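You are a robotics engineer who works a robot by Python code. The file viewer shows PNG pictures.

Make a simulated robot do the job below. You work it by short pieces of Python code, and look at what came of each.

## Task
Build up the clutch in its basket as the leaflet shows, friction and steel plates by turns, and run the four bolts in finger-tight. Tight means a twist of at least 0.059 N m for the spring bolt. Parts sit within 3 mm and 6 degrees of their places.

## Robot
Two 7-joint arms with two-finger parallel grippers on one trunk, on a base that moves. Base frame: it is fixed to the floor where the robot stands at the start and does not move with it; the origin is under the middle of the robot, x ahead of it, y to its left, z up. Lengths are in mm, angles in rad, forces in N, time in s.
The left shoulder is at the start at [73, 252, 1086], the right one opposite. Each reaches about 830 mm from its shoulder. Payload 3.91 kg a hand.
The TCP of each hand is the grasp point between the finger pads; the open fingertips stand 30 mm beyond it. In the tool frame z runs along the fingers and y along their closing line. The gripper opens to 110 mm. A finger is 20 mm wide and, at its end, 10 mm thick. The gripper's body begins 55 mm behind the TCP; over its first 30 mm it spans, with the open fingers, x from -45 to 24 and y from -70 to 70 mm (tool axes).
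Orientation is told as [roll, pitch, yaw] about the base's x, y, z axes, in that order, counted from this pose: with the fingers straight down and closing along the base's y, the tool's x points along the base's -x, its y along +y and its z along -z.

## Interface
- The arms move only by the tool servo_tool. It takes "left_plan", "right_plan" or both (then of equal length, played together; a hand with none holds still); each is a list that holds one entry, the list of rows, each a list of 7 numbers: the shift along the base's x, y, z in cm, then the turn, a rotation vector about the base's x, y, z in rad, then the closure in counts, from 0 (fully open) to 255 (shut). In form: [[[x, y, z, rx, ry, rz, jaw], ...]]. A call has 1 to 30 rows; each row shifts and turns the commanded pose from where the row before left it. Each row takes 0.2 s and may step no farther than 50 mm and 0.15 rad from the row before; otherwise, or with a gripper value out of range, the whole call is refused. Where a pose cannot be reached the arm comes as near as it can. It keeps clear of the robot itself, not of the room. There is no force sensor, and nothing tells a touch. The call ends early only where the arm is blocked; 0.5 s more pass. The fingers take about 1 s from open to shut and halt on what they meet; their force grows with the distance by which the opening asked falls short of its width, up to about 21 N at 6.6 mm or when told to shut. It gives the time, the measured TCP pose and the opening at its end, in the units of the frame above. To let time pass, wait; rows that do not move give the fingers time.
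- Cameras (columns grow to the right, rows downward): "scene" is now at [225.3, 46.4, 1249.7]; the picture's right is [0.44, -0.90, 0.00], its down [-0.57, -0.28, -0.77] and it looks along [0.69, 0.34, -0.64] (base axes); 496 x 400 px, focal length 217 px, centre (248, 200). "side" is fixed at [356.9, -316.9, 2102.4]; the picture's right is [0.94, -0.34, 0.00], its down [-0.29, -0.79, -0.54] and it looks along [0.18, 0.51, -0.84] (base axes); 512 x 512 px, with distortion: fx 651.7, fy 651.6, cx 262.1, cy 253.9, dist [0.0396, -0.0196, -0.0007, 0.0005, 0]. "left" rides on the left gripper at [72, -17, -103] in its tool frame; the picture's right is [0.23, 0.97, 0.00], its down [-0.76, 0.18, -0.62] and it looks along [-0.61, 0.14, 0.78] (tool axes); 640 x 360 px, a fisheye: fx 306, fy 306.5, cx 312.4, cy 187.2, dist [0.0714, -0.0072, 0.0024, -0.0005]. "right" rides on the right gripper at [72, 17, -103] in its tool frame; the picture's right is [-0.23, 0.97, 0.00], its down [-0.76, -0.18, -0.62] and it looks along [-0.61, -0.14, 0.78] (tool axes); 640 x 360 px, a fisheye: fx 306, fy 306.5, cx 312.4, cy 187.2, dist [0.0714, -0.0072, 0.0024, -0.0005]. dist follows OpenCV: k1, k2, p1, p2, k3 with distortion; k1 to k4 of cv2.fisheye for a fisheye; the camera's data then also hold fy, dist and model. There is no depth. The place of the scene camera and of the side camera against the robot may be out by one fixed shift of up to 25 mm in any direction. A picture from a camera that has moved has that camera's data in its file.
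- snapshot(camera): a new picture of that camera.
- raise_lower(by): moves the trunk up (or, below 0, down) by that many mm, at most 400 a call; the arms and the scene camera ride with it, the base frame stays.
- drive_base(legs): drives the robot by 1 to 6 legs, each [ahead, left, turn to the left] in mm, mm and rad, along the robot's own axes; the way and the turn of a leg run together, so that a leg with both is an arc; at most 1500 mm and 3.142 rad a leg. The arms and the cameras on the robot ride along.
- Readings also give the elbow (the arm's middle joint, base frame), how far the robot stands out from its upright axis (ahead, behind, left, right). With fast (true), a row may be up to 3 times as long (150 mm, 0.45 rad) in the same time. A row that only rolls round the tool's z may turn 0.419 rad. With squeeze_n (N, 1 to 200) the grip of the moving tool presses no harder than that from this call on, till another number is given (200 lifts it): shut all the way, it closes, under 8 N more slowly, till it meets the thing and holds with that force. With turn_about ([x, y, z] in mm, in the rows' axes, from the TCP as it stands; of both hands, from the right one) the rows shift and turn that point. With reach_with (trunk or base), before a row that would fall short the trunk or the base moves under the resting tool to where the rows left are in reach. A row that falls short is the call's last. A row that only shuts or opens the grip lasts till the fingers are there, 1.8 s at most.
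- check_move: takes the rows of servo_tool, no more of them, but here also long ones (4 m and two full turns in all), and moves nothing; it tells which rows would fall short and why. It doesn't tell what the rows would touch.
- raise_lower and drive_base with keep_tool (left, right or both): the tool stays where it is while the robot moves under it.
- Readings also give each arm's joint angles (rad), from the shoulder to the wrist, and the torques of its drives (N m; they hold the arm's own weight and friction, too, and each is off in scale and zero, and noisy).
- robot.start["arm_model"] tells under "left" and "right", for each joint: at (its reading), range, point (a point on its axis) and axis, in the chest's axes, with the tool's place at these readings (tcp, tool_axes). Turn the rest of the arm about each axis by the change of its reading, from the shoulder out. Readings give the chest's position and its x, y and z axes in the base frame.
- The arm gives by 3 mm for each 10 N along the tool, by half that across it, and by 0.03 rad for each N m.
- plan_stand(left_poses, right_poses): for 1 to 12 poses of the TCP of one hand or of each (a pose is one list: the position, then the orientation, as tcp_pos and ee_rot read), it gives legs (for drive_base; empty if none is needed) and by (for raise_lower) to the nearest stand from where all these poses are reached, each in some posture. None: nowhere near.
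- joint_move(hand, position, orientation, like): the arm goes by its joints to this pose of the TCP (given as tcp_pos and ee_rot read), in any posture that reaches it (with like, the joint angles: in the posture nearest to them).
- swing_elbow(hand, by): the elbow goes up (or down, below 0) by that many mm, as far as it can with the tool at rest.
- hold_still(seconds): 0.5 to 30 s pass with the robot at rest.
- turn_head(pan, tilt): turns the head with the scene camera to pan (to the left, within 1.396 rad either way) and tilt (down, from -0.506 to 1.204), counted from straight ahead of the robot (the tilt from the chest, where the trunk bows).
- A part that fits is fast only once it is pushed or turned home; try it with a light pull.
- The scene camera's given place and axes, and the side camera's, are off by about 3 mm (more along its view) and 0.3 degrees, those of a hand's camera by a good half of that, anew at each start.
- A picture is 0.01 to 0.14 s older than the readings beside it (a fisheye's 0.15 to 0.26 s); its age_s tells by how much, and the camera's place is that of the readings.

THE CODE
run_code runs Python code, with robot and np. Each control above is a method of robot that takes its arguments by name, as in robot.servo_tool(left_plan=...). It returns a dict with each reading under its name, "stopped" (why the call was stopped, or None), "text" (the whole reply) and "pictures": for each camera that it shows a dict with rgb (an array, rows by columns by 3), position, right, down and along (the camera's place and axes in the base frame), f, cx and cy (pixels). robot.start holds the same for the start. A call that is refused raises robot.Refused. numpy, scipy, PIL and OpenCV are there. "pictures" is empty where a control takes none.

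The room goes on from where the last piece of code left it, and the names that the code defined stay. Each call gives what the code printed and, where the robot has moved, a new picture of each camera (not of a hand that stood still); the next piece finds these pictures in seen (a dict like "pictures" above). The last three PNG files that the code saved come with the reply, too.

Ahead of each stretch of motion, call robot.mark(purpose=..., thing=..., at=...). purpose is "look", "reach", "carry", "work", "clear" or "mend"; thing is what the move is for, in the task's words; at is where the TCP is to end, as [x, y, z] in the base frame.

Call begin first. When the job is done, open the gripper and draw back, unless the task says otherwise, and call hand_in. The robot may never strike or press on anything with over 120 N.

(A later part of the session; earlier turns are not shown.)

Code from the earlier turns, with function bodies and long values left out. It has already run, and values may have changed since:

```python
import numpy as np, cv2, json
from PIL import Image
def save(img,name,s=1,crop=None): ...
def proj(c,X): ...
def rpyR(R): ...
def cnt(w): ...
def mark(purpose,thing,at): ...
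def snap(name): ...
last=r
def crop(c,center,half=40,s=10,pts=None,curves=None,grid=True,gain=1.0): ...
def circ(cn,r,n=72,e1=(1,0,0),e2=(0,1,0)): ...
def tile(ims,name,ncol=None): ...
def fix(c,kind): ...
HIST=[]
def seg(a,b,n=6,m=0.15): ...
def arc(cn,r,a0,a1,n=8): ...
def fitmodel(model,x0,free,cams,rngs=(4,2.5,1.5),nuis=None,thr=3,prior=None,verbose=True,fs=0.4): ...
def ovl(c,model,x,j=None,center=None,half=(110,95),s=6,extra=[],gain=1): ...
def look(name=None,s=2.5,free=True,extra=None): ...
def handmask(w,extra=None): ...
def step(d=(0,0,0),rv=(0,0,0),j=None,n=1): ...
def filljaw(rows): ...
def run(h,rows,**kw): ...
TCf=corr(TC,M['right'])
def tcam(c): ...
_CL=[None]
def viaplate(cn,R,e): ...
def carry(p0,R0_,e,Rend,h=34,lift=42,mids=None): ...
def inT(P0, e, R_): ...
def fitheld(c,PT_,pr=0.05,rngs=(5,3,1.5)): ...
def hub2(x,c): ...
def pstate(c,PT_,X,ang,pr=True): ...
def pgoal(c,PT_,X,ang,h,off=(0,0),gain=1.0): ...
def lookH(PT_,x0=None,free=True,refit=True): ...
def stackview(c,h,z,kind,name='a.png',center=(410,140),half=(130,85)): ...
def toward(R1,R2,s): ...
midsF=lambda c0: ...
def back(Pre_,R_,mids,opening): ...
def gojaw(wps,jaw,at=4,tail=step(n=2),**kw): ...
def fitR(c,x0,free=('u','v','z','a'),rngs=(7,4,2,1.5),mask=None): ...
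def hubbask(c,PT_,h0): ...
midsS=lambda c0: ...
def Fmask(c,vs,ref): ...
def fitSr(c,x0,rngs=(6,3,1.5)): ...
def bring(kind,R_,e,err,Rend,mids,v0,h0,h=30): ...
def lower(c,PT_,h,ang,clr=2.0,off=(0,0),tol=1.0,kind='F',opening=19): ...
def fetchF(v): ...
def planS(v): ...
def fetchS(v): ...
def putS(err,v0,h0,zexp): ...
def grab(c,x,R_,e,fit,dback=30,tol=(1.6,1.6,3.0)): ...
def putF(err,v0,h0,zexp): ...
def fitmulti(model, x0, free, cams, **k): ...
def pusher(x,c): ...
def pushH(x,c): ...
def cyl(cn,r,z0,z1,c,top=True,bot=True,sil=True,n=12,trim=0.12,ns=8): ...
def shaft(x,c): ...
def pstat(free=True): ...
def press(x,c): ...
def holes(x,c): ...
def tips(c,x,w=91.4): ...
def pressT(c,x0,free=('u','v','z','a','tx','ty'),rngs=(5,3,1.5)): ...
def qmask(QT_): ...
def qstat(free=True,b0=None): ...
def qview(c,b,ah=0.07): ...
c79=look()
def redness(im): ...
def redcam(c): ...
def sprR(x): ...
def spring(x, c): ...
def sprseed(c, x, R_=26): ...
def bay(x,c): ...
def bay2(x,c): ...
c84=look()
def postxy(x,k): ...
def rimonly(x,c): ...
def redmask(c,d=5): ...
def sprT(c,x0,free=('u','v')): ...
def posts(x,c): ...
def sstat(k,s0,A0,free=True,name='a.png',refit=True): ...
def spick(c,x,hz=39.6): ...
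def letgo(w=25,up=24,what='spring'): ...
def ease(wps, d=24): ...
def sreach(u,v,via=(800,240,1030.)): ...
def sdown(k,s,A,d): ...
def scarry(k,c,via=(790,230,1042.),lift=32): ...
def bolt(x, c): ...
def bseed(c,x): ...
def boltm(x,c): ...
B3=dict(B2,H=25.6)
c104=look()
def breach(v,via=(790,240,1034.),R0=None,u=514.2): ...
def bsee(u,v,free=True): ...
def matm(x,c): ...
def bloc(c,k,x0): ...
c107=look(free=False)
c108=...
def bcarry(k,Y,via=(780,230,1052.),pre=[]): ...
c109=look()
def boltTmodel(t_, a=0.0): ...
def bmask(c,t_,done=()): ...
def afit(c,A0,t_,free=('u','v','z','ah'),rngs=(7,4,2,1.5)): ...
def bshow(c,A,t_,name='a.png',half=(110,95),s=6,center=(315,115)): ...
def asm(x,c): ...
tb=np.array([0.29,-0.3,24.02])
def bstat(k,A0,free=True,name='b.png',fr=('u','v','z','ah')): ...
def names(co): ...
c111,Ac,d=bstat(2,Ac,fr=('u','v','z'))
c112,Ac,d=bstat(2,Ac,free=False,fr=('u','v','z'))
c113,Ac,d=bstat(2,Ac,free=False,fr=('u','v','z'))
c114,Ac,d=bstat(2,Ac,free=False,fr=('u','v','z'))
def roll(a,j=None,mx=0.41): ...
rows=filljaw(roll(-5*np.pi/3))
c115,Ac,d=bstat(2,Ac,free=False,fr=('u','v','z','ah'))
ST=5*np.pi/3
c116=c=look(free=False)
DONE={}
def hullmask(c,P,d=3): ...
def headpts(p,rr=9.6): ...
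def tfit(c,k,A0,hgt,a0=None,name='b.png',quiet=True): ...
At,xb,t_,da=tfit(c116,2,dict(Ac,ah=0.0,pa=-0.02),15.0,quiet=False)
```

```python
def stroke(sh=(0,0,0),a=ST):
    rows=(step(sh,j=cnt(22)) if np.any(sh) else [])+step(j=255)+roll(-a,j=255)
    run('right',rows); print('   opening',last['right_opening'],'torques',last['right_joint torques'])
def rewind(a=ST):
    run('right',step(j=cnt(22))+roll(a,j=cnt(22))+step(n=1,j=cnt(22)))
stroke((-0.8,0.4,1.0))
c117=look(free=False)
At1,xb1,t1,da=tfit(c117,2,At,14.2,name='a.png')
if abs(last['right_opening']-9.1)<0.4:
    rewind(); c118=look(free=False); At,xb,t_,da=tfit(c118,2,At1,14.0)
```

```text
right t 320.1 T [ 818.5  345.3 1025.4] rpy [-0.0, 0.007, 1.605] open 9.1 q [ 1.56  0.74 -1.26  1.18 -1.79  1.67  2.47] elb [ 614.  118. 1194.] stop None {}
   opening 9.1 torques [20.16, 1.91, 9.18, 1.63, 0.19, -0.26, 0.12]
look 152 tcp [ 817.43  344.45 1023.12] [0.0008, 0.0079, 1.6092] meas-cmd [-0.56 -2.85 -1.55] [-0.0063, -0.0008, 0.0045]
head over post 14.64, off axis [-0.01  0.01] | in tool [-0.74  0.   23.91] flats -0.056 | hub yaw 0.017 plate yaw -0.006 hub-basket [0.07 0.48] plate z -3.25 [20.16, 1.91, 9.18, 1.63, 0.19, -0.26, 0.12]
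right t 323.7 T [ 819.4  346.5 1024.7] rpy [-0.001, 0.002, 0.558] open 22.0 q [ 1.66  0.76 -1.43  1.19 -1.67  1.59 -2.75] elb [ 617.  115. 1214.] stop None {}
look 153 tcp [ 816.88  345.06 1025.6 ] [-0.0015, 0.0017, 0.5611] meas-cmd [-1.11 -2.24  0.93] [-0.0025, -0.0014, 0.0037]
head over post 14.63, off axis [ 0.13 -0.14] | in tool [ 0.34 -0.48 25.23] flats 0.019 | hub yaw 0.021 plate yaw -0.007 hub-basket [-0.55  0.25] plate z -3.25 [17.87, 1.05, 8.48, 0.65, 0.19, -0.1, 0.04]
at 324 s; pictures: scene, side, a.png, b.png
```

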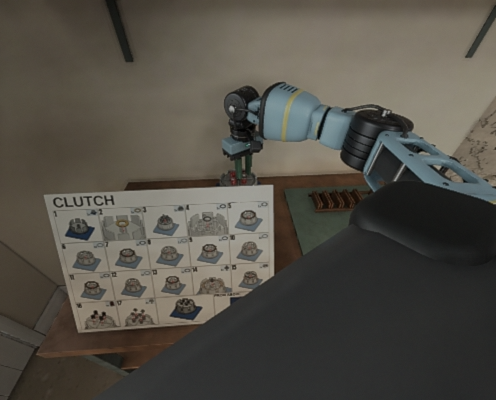

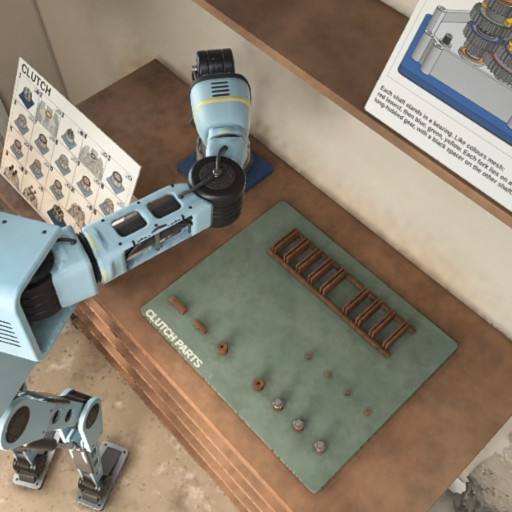

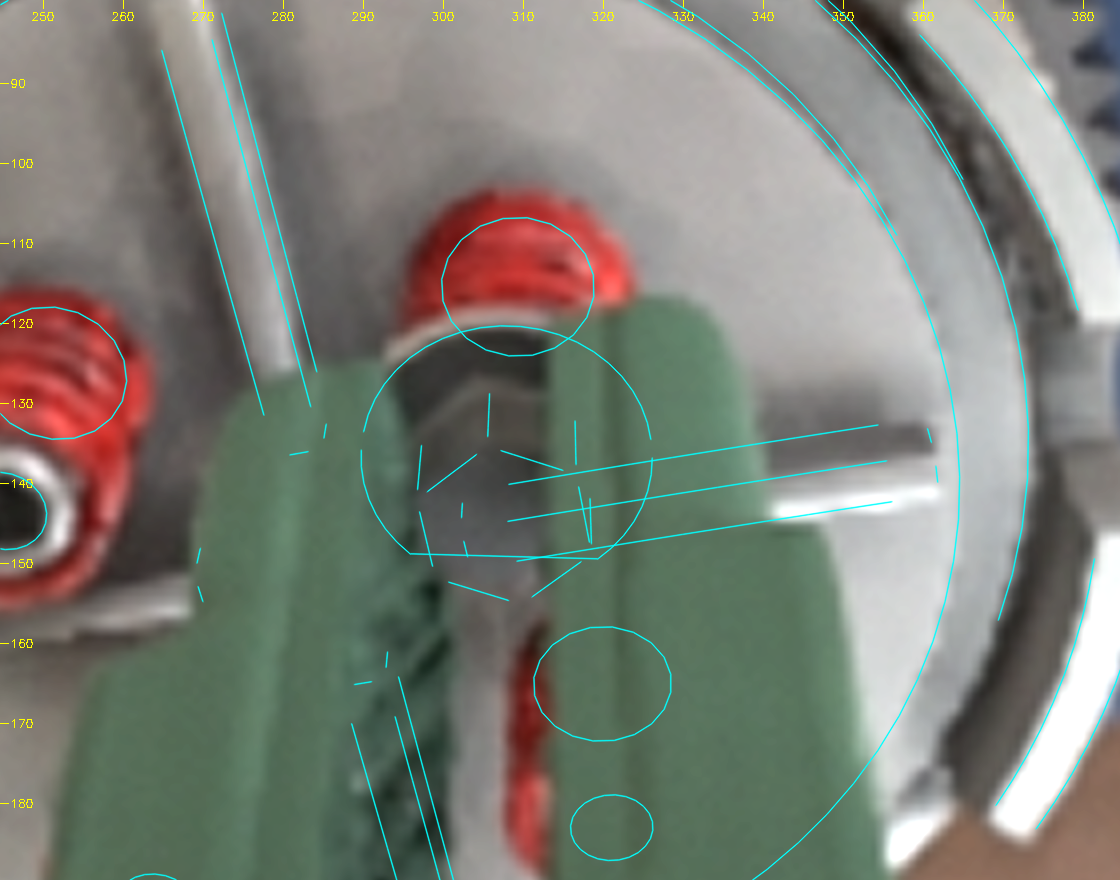

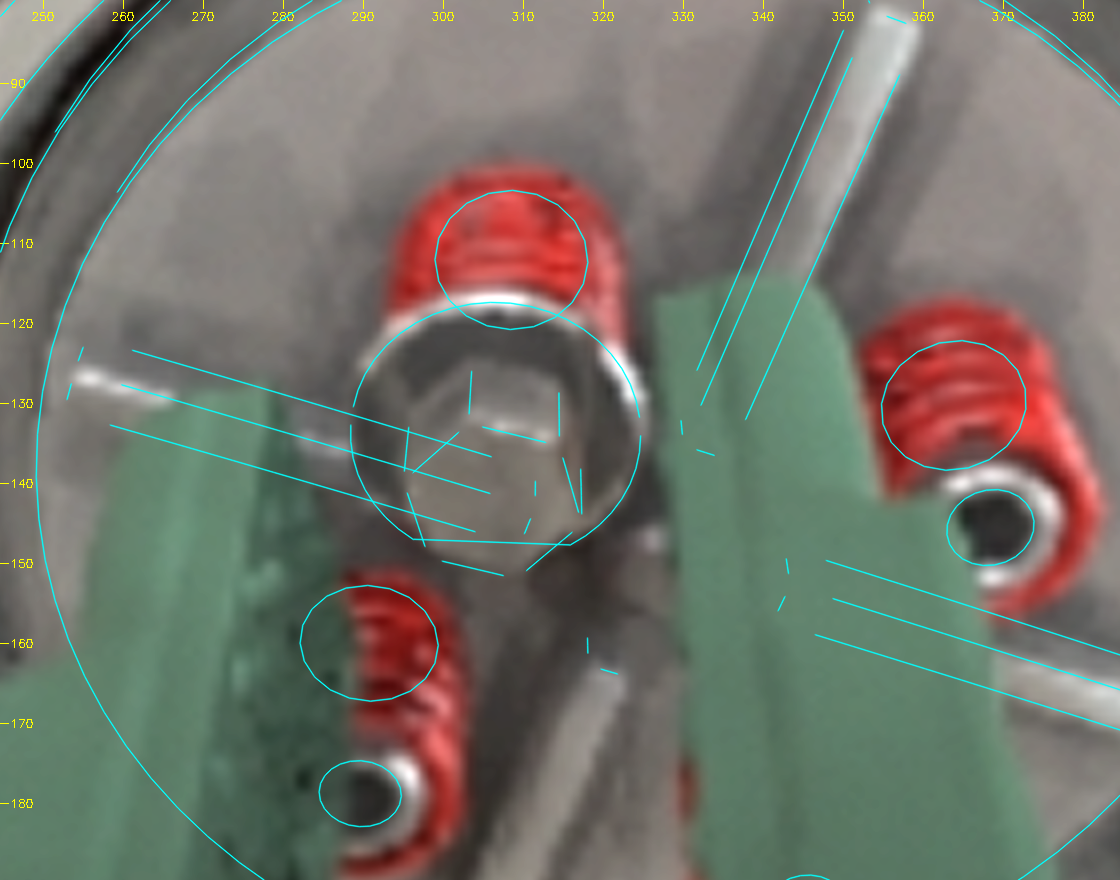

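```python
AH0=-0.005
def follow(c,At,t_,k,zt=23.6,g=0.6):
    e=c['tR']@np.array([t_[0]-0.2,t_[1]+0.35,0]); an=At['ah']+np.pi/4+k*np.pi/2
    e=e*g+0.4*np.clip(AH0-At['ah'],-0.06,0.06)*25*np.array([-np.sin(an),np.cos(an),0]); e[2]=-0.83-0.6*(t_[2]-zt-0.83)
    return e
c=c118; hg=14.63; LOG=[]
for i in range(4):
    sh=follow(c,At,t_,2); print('shift',sh.round(2))
    stroke(sh)
    if abs(last['right_opening']-9.1)>0.4 or last['right_joint torques'][6]>0.25: print('resists'); break
    rewind(); c=look(free=False); At,xb,t_,da=tfit(c,2,At,hg-0.83); hg=xb['z']-postxy(At,2)[2]
    if abs(da)>0.2 or hg<11.2: break
```

```text
shift [-0.22  0.07 -1.31]
right t 327.8 T [ 819.1  346.3 1023.1] rpy [0.006, 0.008, 1.604] open 9.0 q [ 1.58  0.74 -1.27  1.18 -1.77  1.66  2.47] elb [ 613.  121. 1194.] stop None {}
   opening 9.0 torques [22.33, 1.72, 9.2, 1.6, 0.15, 0.03, -0.11]
right t 331.3 T [ 817.5  346.4 1025.2] rpy [0.002, 0.002, 0.561] open 22.1 q [ 1.66  0.76 -1.44  1.19 -1.67  1.58 -2.75] elb [ 615.  114. 1213.] stop None {}
look 154 tcp [ 816.71  345.79 1024.87] [0.0002, 0.0017, 0.5611] meas-cmd [-1.06 -1.58  1.51] [-0.001, -0.0004, 0.0037]
head over post 14.11, off axis [ 0.13 -0.16] | in tool [-0.41 -1.73 25.24] flats 0.061 | hub yaw 0.032 plate yaw 0.011 hub-basket [-0.56  0.15] plate z -3.25 [19.72, 0.25, 8.29, 0.24, 0.11, 0.05, 0.08]
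shift [ 0.48 -0.25 -1.32]
right t 335.0 T [ 817.3  346.2 1023. ] rpy [-0.001, 0.005, 1.602] open 9.1 q [ 1.56  0.74 -1.25  1.19 -1.79  1.67  2.48] elb [ 611.  116. 1192.] stop None {}
   opening 9.1 torques [18.9, 0.73, 8.16, 1.89, 0.54, -0.06, 0.03]
right t 339.1 T [ 818.   346.2 1023.6] rpy [-0.001, 0.003, 0.556] open 22.0 q [ 1.65  0.75 -1.42  1.18 -1.69  1.59 -2.75] elb [ 615.  115. 1213.] stop None {}
look 155 tcp [ 817.91  347.34 1022.13] [-0.0018, 0.0028, 0.5575] meas-cmd [-0.33  0.21  0.08] [-0.0033, -0.0006, 0.0001]
head over post 11.84, off axis [ 0.09 -0.31] | in tool [ 0.03 -0.14 25.76] flats 0.048 | hub yaw 0.025 plate yaw -0.003 hub-basket [-0.52  0.6 ] plate z -3.25 [18.82, 0.4, 7.48, 0.38, -0.01, -0.03, 0.04]
shift [-0.2   0.37 -1.63]
right t 342.8 T [ 817.5  347.2 1020.1] rpy [0.003, 0.002, 1.607] open 9.1 q [ 1.56  0.74 -1.26  1.19 -1.78  1.66  2.48] elb [ 616.  115. 1191.] stop None {}
   opening 9.1 torques [18.78, 0.74, 7.9, 0.94, -0.05, -0.11, 0.04]
right t 346.3 T [ 818.9  346.7 1020.5] rpy [0.001, 0.002, 0.56] open 22.1 q [ 1.66  0.76 -1.43  1.18 -1.68  1.58 -2.75] elb [ 612.  116. 1212.] stop None {}
look 156 tcp [ 817.26  346.74 1020.18] [0.0018, 0.0013, 0.5604] meas-cmd [-0.78 -0.75 -0.23] [0.0005, 0.0, 0.003]
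head over post 12.03, off axis [ 0.08 -0.2 ] | in tool [ 1.32 -0.94 23.77] flats -0.095 | hub yaw 0.019 plate yaw -0.002 hub-basket [-0.58  0.33] plate z -3.25 [18.83, 0.8, 7.77, 0.64, 0.09, -0.08, 0.09]
shift [-0.56 -0.49 -0.43]
right t 350.0 T [ 817.8  345.5 1020.8] rpy [-0.002, 0.002, 1.601] open 9.3 q [ 1.56  0.74 -1.27  1.19 -1.78  1.65  2.48] elb [ 612.  116. 1195.] stop None {}
   opening 9.3 torques [18.7, 1.87, 7.79, 0.45, -0.05, 0.2, 0.13]
right t 353.6 T [ 817.9  345.2 1019.9] rpy [0.0, -0.001, 0.558] open 22.0 q [ 1.67  0.76 -1.45  1.19 -1.66  1.57 -2.75] elb [ 614.  112. 1212.] stop None {}
look 157 tcp [ 817.4   345.06 1021.18] [0.0016, -0.0001, 0.5585] meas-cmd [-0.09 -1.95  1.2 ] [0.0011, -0.0013, 0.0011]
head over post 11.65, off axis [ 0.02 -0.2 ] | in tool [-0.02  0.15 24.07] flats 0.018 | hub yaw 0.008 plate yaw -0.009 hub-basket [-0.6   0.31] plate z -3.25 [18.87, 0.42, 7.89, -0.29, 0.06, -0.08, 0.14]
at 354 s; pictures: scene, right, side, b.png
```

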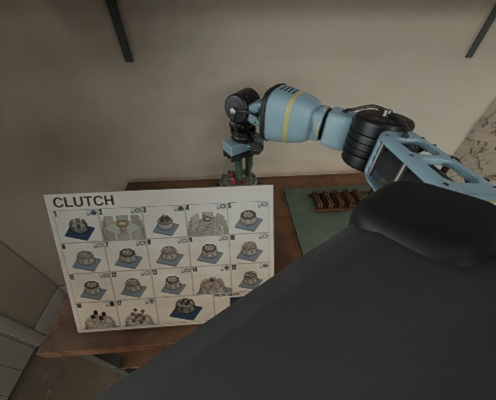

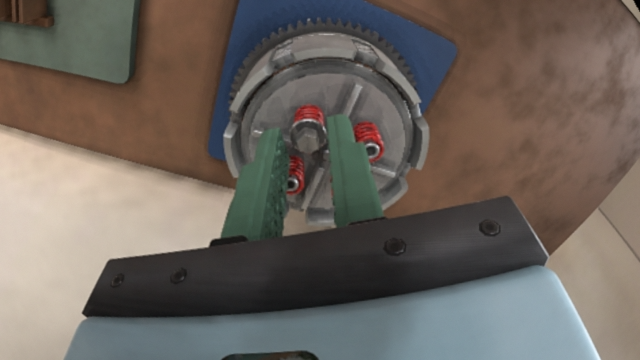

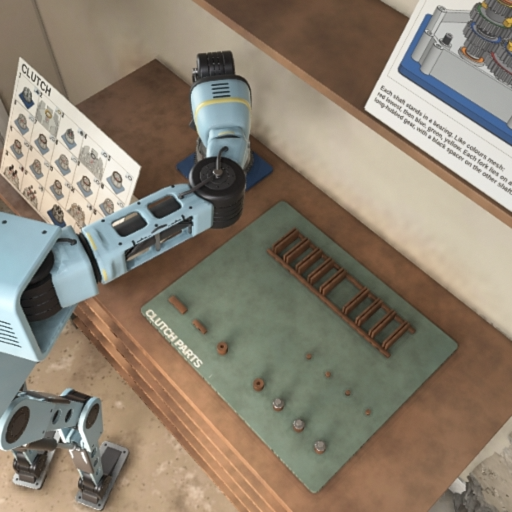

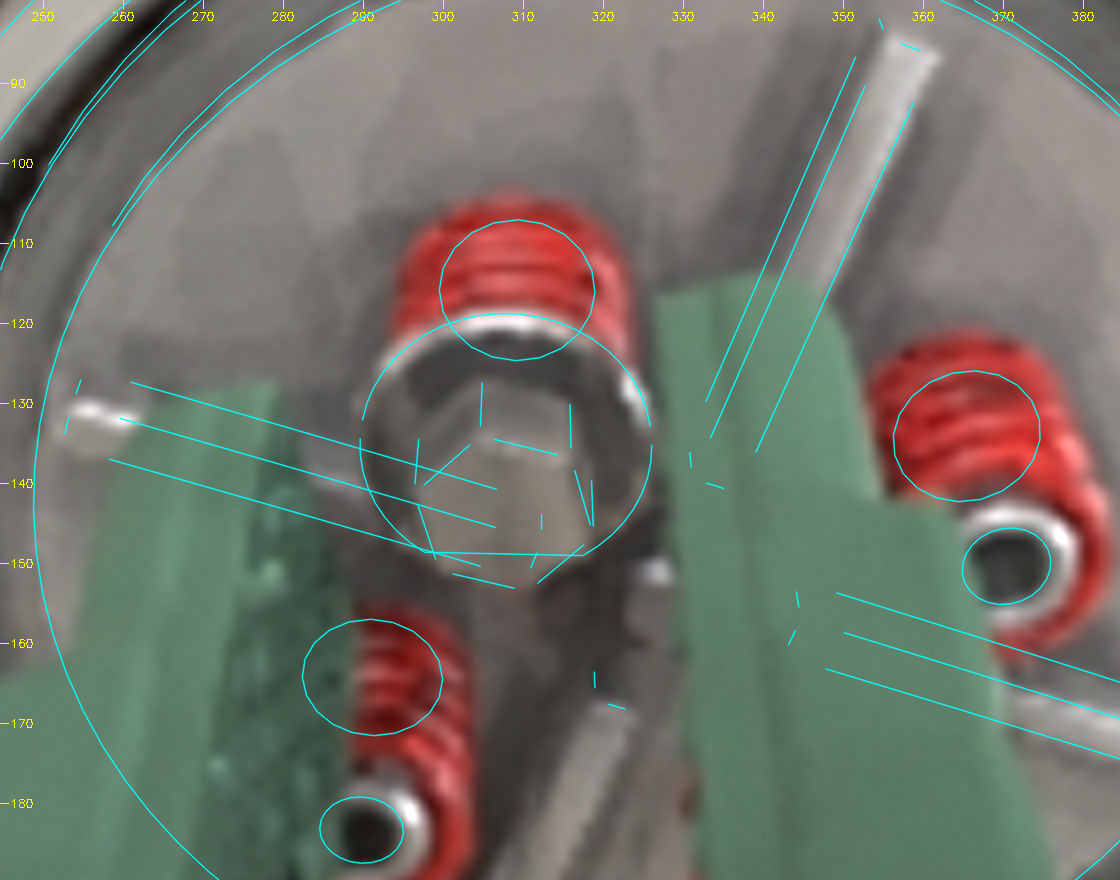

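```python
def part(a):
    run('right',roll(-a,j=255)); print('   opening',last['right_opening'],'torques',last['right_joint torques'])
    return last['right_opening'],last['right_joint torques'][6]
sh=follow(c,At,t_,2); print(sh.round(2))
stroke(sh,a=ST/2); done=ST/2
def resists(): return last['right_opening']>9.55 or abs(last['right_joint torques'][6])>0.28
if not resists(): part(ST/2); done=ST
if not resists():
    rewind(); c=look(free=False); At,xb,t_,da=tfit(c,2,At,hg-0.83); hg=xb['z']-postxy(At,2)[2]; done=0
```

```text
[-0.14  0.42 -0.61]
right t 356.0 T [ 817.6  344.6 1019.6] rpy [0.004, 0.004, -2.06] open 10.1 q [ 1.63  0.76 -1.39  1.2  -1.71  1.59 -0.13] elb [ 616.  113. 1205.] stop None {}
   opening 10.1 torques [18.49, -0.65, 7.69, 0.91, 0.45, -0.1, 0.05]
at 356 s; pictures: scene, right, side
```

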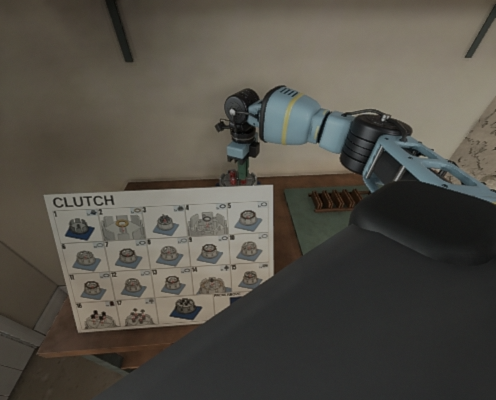

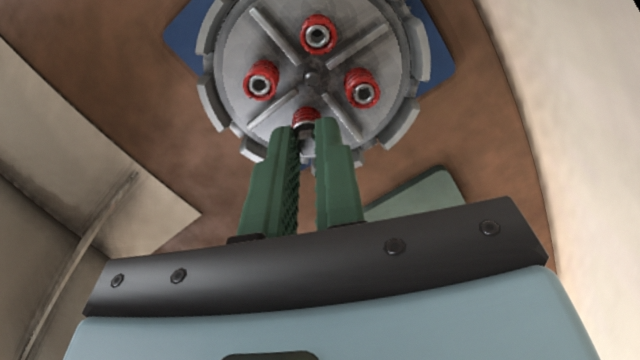

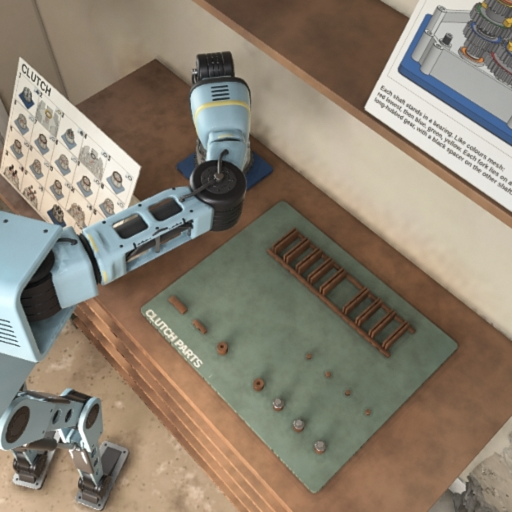

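```python
c119=c=look(free=False)
At1,xb1,t1,da=tfit(c,2,At,11.0,name='b.png',quiet=False)
Image.fromarray(crop(c,(307,130),40,14,gain=1.8)).save('a.png')
for i in range(6):
    r=robot.snapshot(camera='side'); print(r.get('right_joint torques'),r.get('right_opening'))
```

```text
look 158 tcp [ 818.58  344.81 1019.1 ] [0.0033, 0.0034, -2.0592] meas-cmd [ 1.23 -2.62 -0.27] [0.0007, -0.0026, 0.0013]
{'u': (836.26, 0.065), 'v': (361.63, 0.073), 'z': (968.03, 0.09), 'ah': (-0.027, 0.003), 'pu': (-0.103, 0.08), 'pv': (0.028, 0.094), 'pa': (-0.03, 0.004), 'bu': (0.177, 0.102), 'bv': (-0.298, 0.105)} n 346 mad 0.27 
{'z': (997.85, 0.461), 'a': (-0.669, 0.041), 'u': (818.13, 0.168), 'v': (344.39, 0.174)} n 14 mad 0.22 
head over post 13.05, off axis [ 0.02 -0.04] | in tool [-0.65 -0.27 21.25] flats -0.180 | hub yaw -0.027 plate yaw -0.057 hub-basket [-0.18  0.3 ] plate z -3.25 [18.49, -0.65, 7.69, 0.91, 0.45, -0.1, 0.05]
None None
None None
None None
None None
None None
None None
at 356 s; pictures: b.png, a.png
```

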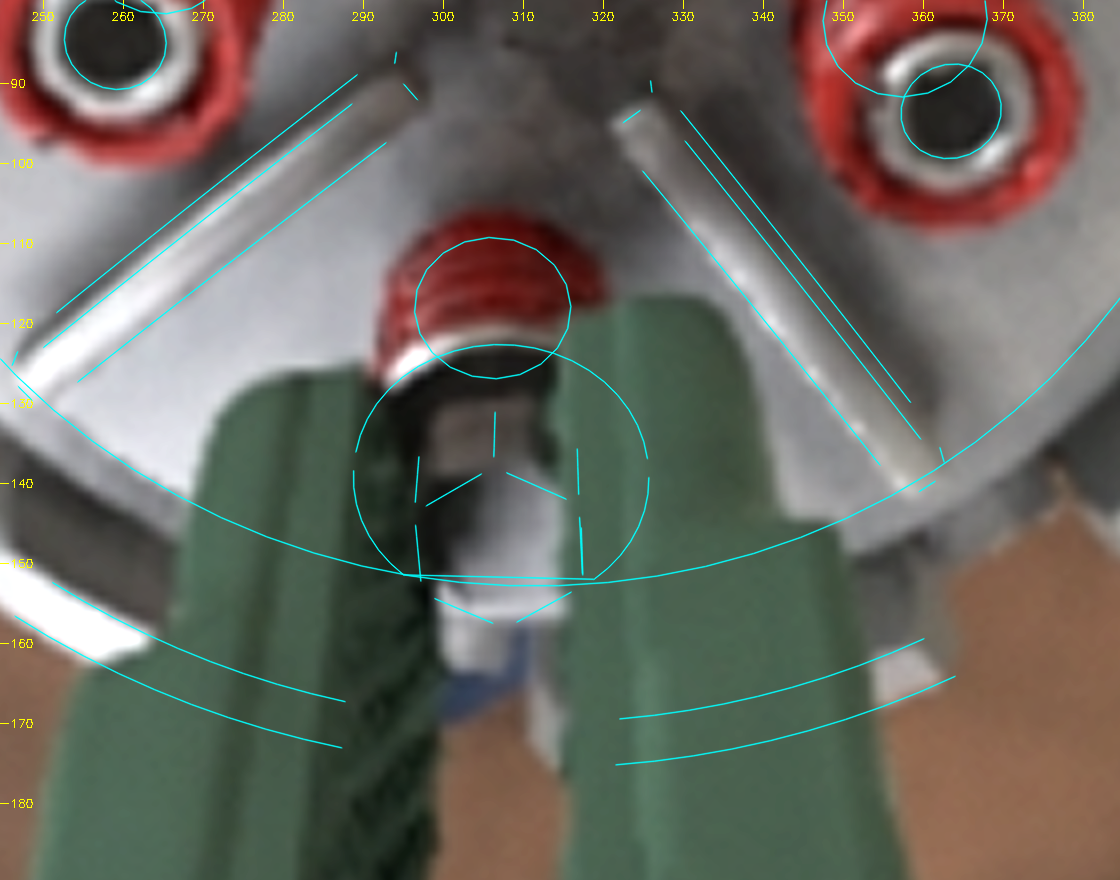

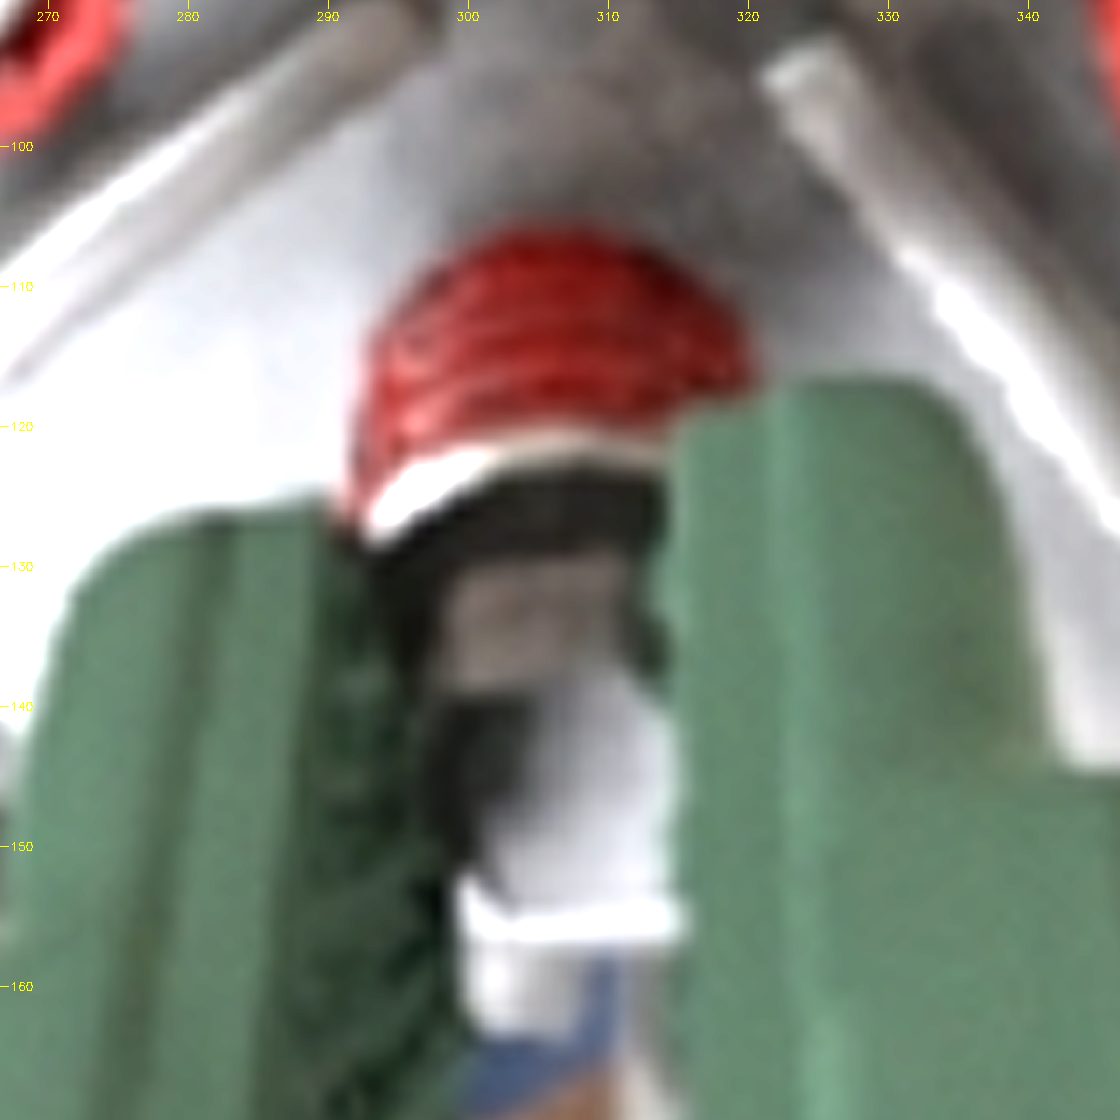

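```python
def flange(x,c):
    if c is not None: _CL[0]=c['position']
    cn=np.array([x['u'],x['v'],x['z']]); an=np.arctan2(*(_CL[0]-cn)[[1,0]])
    return [arc(cn-[0,0,B3['hh']+B3['tf']],B3['rf'],an-0.6,an+0.6,16)]
ids=[151,153,154,155,156,157]; ims=[]; FITS={}
for n,i in enumerate(ids):
    c=HIST[i]; A1,x,t1,da=tfit(c,2,dict(At,u=At['u'],v=At['v']),15.2-0.83*n,name=None)
    pt=postxy(A1,2); rc=redcam(c)
    f=fitmodel(flange,dict(u=pt[0],v=pt[1],z=pt[2]+14.5-0.7*n),['z'],[rc],rngs=(3,2),thr=5,verbose=False)
    print(i,'flange fit: head over post %.2f'%(f['z']-pt[2]),'n',f['_n']); FITS[i]=A1
    q=proj(c,[pt])[0]; ims.append(crop(c,q,(28,36),10,gain=1.5,curves=[circ(pt,5,30)]+flange(f,c)))
tile(ims,'a.png',3)
h=fitmodel(lambda x,c: cyl((x['u'],x['v']),x['r'],x['z0'],x['z0']+x['h'],c,top=True,n=16),dict(u=514.9,v=-100.3,r=10.04,z0=889.4,h=16.3),['u','v','h','r'],[c108],rngs=(4,2,1.5),thr=1.5)
```

```text
head over post 15.46, off axis [ 0.14 -0.16] | in tool [ 0.52  0.02 22.3 ] flats 0.057 | hub yaw 0.041 plate yaw 0.014 hub-basket [-0.48  0.05] plate z -3.25 [18.49, -0.65, 7.69, 0.91, 0.45, -0.1, 0.05]
151 flange fit: head over post 13.38 n 16
head over post 14.63, off axis [ 0.13 -0.14] | in tool [ 0.34 -0.48 25.24] flats 0.019 | hub yaw 0.021 plate yaw -0.007 hub-basket [-0.55  0.25] plate z -3.25 [18.49, -0.65, 7.69, 0.91, 0.45, -0.1, 0.05]
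153 flange fit: head over post 12.73 n 16
head over post 14.10, off axis [ 0.13 -0.17] | in tool [-0.41 -1.73 25.25] flats 0.061 | hub yaw 0.032 plate yaw 0.011 hub-basket [-0.56  0.15] plate z -3.25 [18.49, -0.65, 7.69, 0.91, 0.45, -0.1, 0.05]
154 flange fit: head over post 11.92 n 16
head over post 11.84, off axis [ 0.09 -0.31] | in tool [ 0.03 -0.14 25.76] flats 0.048 | hub yaw 0.025 plate yaw -0.004 hub-basket [-0.52  0.6 ] plate z -3.25 [18.49, -0.65, 7.69, 0.91, 0.45, -0.1, 0.05]
155 flange fit: head over post 10.39 n 16
head over post 11.96, off axis [ 0.08 -0.21] | in tool [ 1.33 -0.94 23.83] flats -0.060 | hub yaw 0.019 plate yaw -0.002 hub-basket [-0.58  0.33] plate z -3.25 [18.49, -0.65, 7.69, 0.91, 0.45, -0.1, 0.05]
156 flange fit: head over post 10.52 n 16
head over post 11.64, off axis [ 0.02 -0.21] | in tool [-0.01  0.15 24.08] flats 0.020 | hub yaw 0.008 plate yaw -0.009 hub-basket [-0.6   0.31] plate z -3.25 [18.49, -0.65, 7.69, 0.91, 0.45, -0.1, 0.05]
157 flange fit: head over post 10.85 n 16
{'u': (514.6, 0.102), 'v': (-98.14, 0.195), 'h': (16.93, 0.541), 'r': (9.69, 0.101)} n 56 mad 0.22
at 356 s; pictures: a.png
```

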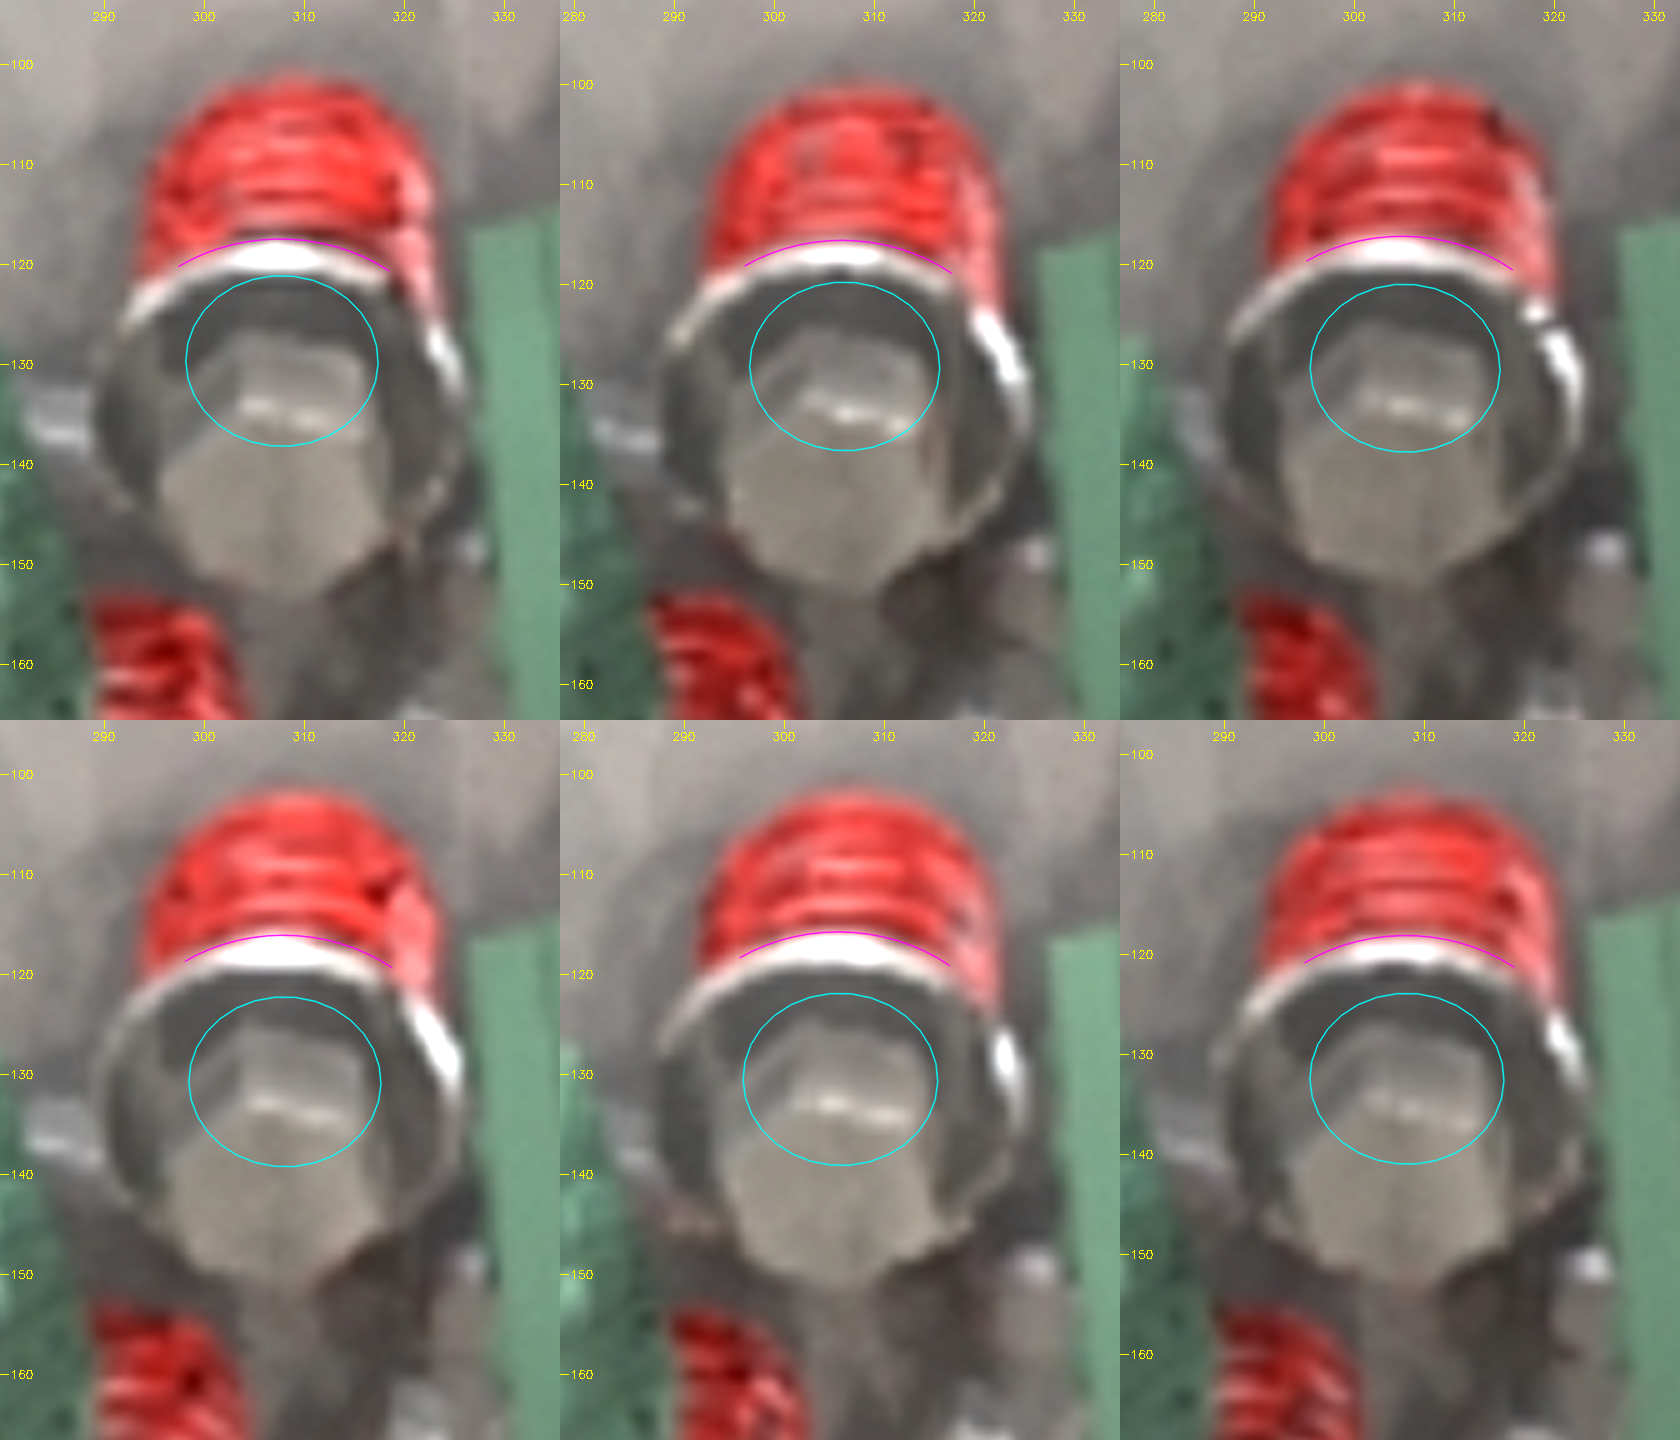

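```python
def tq(n=5):
    r=[robot.hold_still(seconds=0.5) for i in range(n)]; t7=[x_['right_joint torques'][4:] for x_ in r]
    print('   openings',[x_['right_opening'] for x_ in r],'j7',[x_[2] for x_ in t7],'mean j5-7',np.mean(t7,0).round(3)); return np.mean(t7,0)
tq(3)
run('right',step((0,0,0),(0,0,-np.radians(42)),j=255,n=4))
print(last['right_opening'],last['right_joint torques'])
tq(4)
c120=c=look(free=False); At1,xb1,t1,da=tfit(c,2,At1,11.0,name=None)
Image.fromarray(crop(c,(307,130),40,12,gain=1.8)).save('a.png')
```

```text
openings [10.1, 10.1, 10.1] j7 [-0.1, 0.02, 0.01] mean j5-7 [ 0.48 -0.34 -0.02]
right t 358.7 T [ 818.2  344.7 1019.7] rpy [0.002, 0.001, -2.789] open 9.6 q [ 1.61  0.76 -1.36  1.19 -1.73  1.61  0.59] elb [ 614.  115. 1202.] stop None {}
9.6 [18.87, 0.47, 8.21, 0.71, 0.16, -0.08, 0.16]
   openings [9.6, 9.6, 9.6, 9.6] j7 [0.07, 0.16, 0.11, 0.13] mean j5-7 [ 0.2  -0.09  0.12]
look 159 tcp [ 818.61  343.85 1020.41] [0.0052, 0.0002, -2.7887] meas-cmd [ 1.27 -3.58  1.03] [-0.0041, -0.0, 0.0049]
head over post 13.19, off axis [-0.   -0.02] | in tool [-1.21 -0.29 21.21] flats -0.074 | hub yaw 0.020 plate yaw -0.014 hub-basket [-0.04  0.47] plate z -3.25 [18.87, 0.47, 8.21, 0.71, 0.16, -0.08, 0.16]
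at 361 s; pictures: scene, right, side, a.png
```

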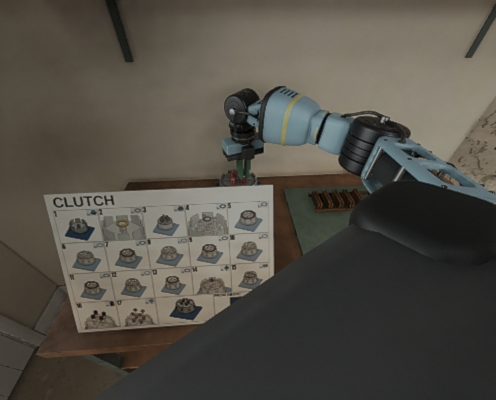

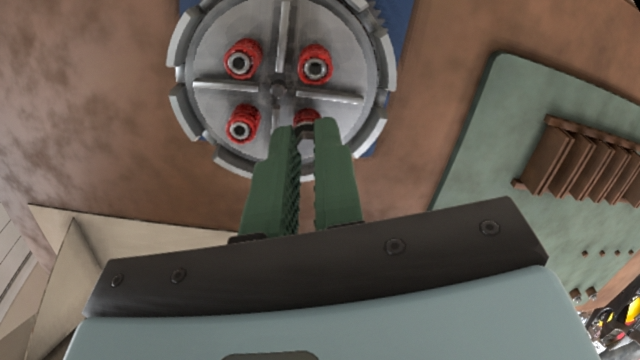

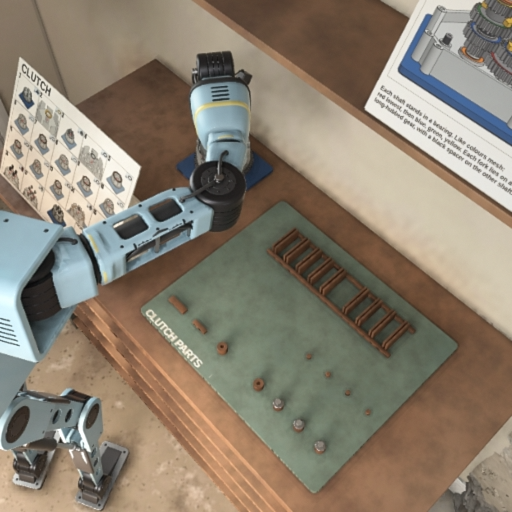

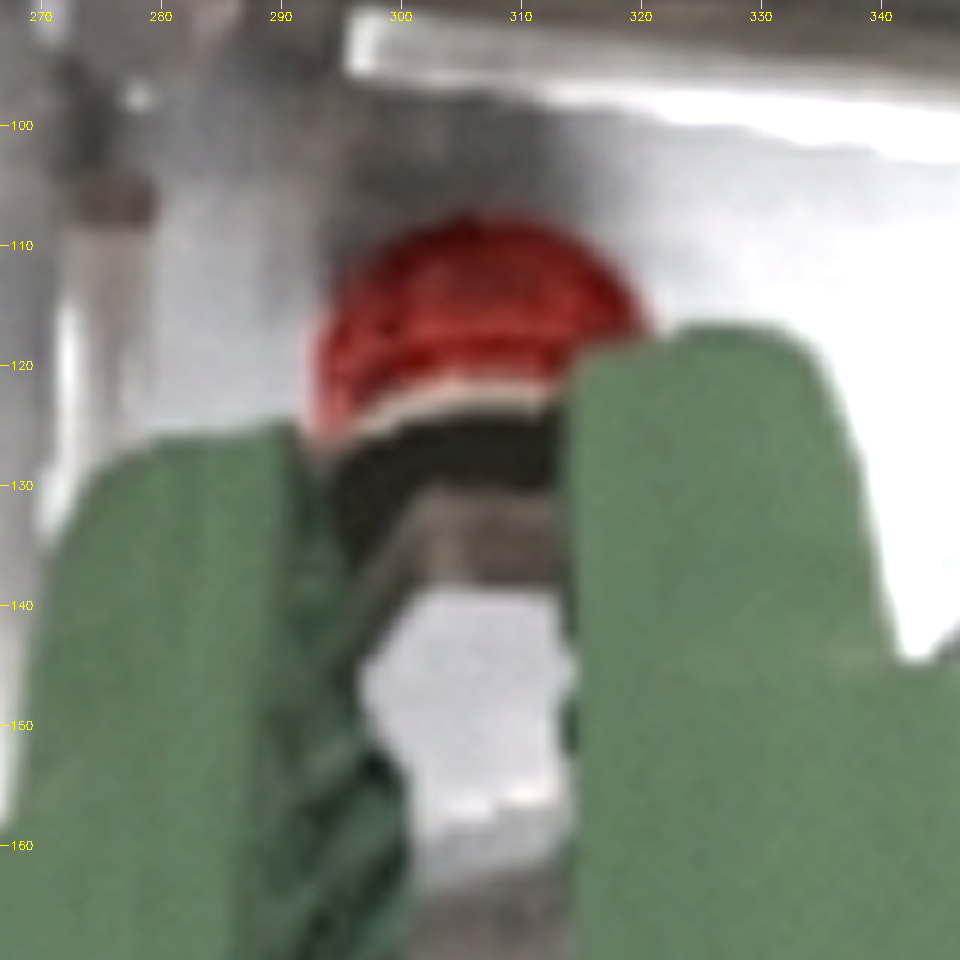

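```python
def flfit(c,A1,k,h0):
    pt=postxy(A1,k); rc=redcam(c); rc['mask']=handmask(c['open'])
    f=fitmodel(flange,dict(u=pt[0],v=pt[1],z=pt[2]+h0),['z'],[rc],rngs=(3,2),thr=5,verbose=False); return f['z']-pt[2]
for c in (c119,c120,HIST[157],c117,c115,c114):
    A1,x,t1,da=tfit(c,2,dict(At),11.5,name=None); print('   flange',flfit(c,A1,2,11.0 if c in (c119,c120) else 12.5) if False else round(flfit(c,A1,2,{id(c117):13,id(c115):14,id(c114):15}.get(id(c),11)),2),'tcp over post %.2f'%(c['tp'][2]-postxy(A1,2)[2]))
c=c107; c['mask']=handmask(c['open'])
# bias of the flange measure: the held bolt, whose place in the hand is known
for c in (c111,c112,c113):
    rc=redcam(tcam(c)); q=proj(TCf,[tb+[B3['rf'],0,B3['hh']+B3['tf']]])[0]; g=c['rgb'][108:130,305:309].astype(float).mean(1); print(q.round(1),g[:,1].round())
```

```text
head over post 13.06, off axis [ 0.02 -0.04] | in tool [-0.65 -0.27 21.25] flats -0.180 | hub yaw -0.027 plate yaw -0.057 hub-basket [-0.18  0.3 ] plate z -3.25 [18.87, 0.47, 8.21, 0.71, 0.16, -0.08, 0.16]
   flange 9.89 tcp over post 34.31
head over post 13.21, off axis [-0.   -0.01] | in tool [-1.21 -0.3  21.19] flats 0.207 | hub yaw 0.020 plate yaw -0.013 hub-basket [-0.04  0.47] plate z -3.25 [18.87, 0.47, 8.21, 0.71, 0.16, -0.08, 0.16]
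   flange 9.95 tcp over post 34.40
head over post 11.64, off axis [ 0.01 -0.21] | in tool [-0.01  0.15 24.08] flats 0.018 | hub yaw 0.008 plate yaw -0.009 hub-basket [-0.6   0.31] plate z -3.25 [18.87, 0.47, 8.21, 0.71, 0.16, -0.08, 0.16]
   flange 10.85 tcp over post 35.72
head over post 14.68, off axis [-0.01  0.01] | in tool [-0.74 -0.   23.86] flats -0.057 | hub yaw 0.017 plate yaw -0.006 hub-basket [0.07 0.48] plate z -3.25 [18.87, 0.47, 8.21, 0.71, 0.16, -0.08, 0.16]
   flange 11.76 tcp over post 38.55
head over post 14.37, off axis [-0.    0.01] | in tool [-1.12 -0.11 24.52] flats 0.195 | hub yaw -0.039 plate yaw -0.053 hub-basket [-0.06  0.11] plate z -3.25 [18.87, 0.47, 8.21, 0.71, 0.16, -0.08, 0.16]
   flange 11.43 tcp over post 38.89
head over post 15.13, off axis [-0.01 -0.03] | in tool [-0.02  0.13 24.59] flats 0.253 | hub yaw 0.026 plate yaw -0.001 hub-basket [-0.78 -0.09] plate z -3.25 [18.87, 0.47, 8.21, 0.71, 0.16, -0.08, 0.16]
   flange 14.36 tcp over post 39.73
[302.3 118.8] [ 40.  62.  80. 131. 172. 134.  87.  48.  49.  96. 135. 186. 174.  77.  35.  43.  44.  44.  47.  63.  74.  75.]
[302.3 118.8] [ 68.  49.  64.  72.  59.  41.  66.  82. 101. 128. 137. 180. 171.  76.  36.  42.  44.  43.  46.  61.  73.  74.]
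[302.3 118.8] [ 56.  46.  57.  57.  46.  52.  74.  54.  28.  54. 112. 169. 161.  71.  34.  40.  42.  41.  43.  56.  67.  68.]
at 361 s; pictures: none, as the robot has not moved
```

```python
def edge_(x,c): return [seg(np.array([x['u']-x['k']*150,210,x['z']]),np.array([x['u']+x['k']*150,510,x['z']]),60,0)]
cs=[]
for c in (c79,c84,c109,c115,c104):
    c2=dict(c); c2['mask']=handmask(c['open']); cs.append(c2)
for u0 in (945,):
    for c in cs:
        try: e=fitmodel(edge_,dict(u=u0,k=0,z=886.4),['u','k'],[c],rngs=(12,6,3),thr=3)
        except Exception as ex: print(ex)
tile([ovl(c,edge_,dict(u=945,k=0,z=886.4),center=(320,180),half=(320,180),s=1) for c in cs[:4]],'a.png',2)
sd=fix(snap('side'),'side'); p,R=c120['tp'],c120['tR']
Hh=[circ(np.array([p[0],p[1],p[2]+z]),r,40) for z,r in((70,83),(113,105))]+[seg(np.array([945,200,1133.]),np.array([945,500,1133.]),10,0),seg(np.array([945,200,886.4]),np.array([945,500,886.4]),10,0)]
Image.fromarray(crop(sd,proj(sd,[p+[0,0,100]])[0],80,7,curves=Hh,gain=1.2)).save('b.png')
```

```text
{'u': (958.89, 0.18), 'k': (0.001, 0.004)} n 23 mad 0.15 
{'u': (958.61, 0.159), 'k': (0.002, 0.002)} n 34 mad 0.13 
{'u': (954.11, 0.447), 'k': (0.007, 0.004)} n 24 mad 0.06 
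{'u': (948.57, 0.324), 'k': (-0.067, 0.004)} n 25 mad 1.36 
{'u': (957.76, 0.162), 'k': (0.001, 0.002)} n 40 mad 0.1
at 361 s; pictures: a.png, b.png
```

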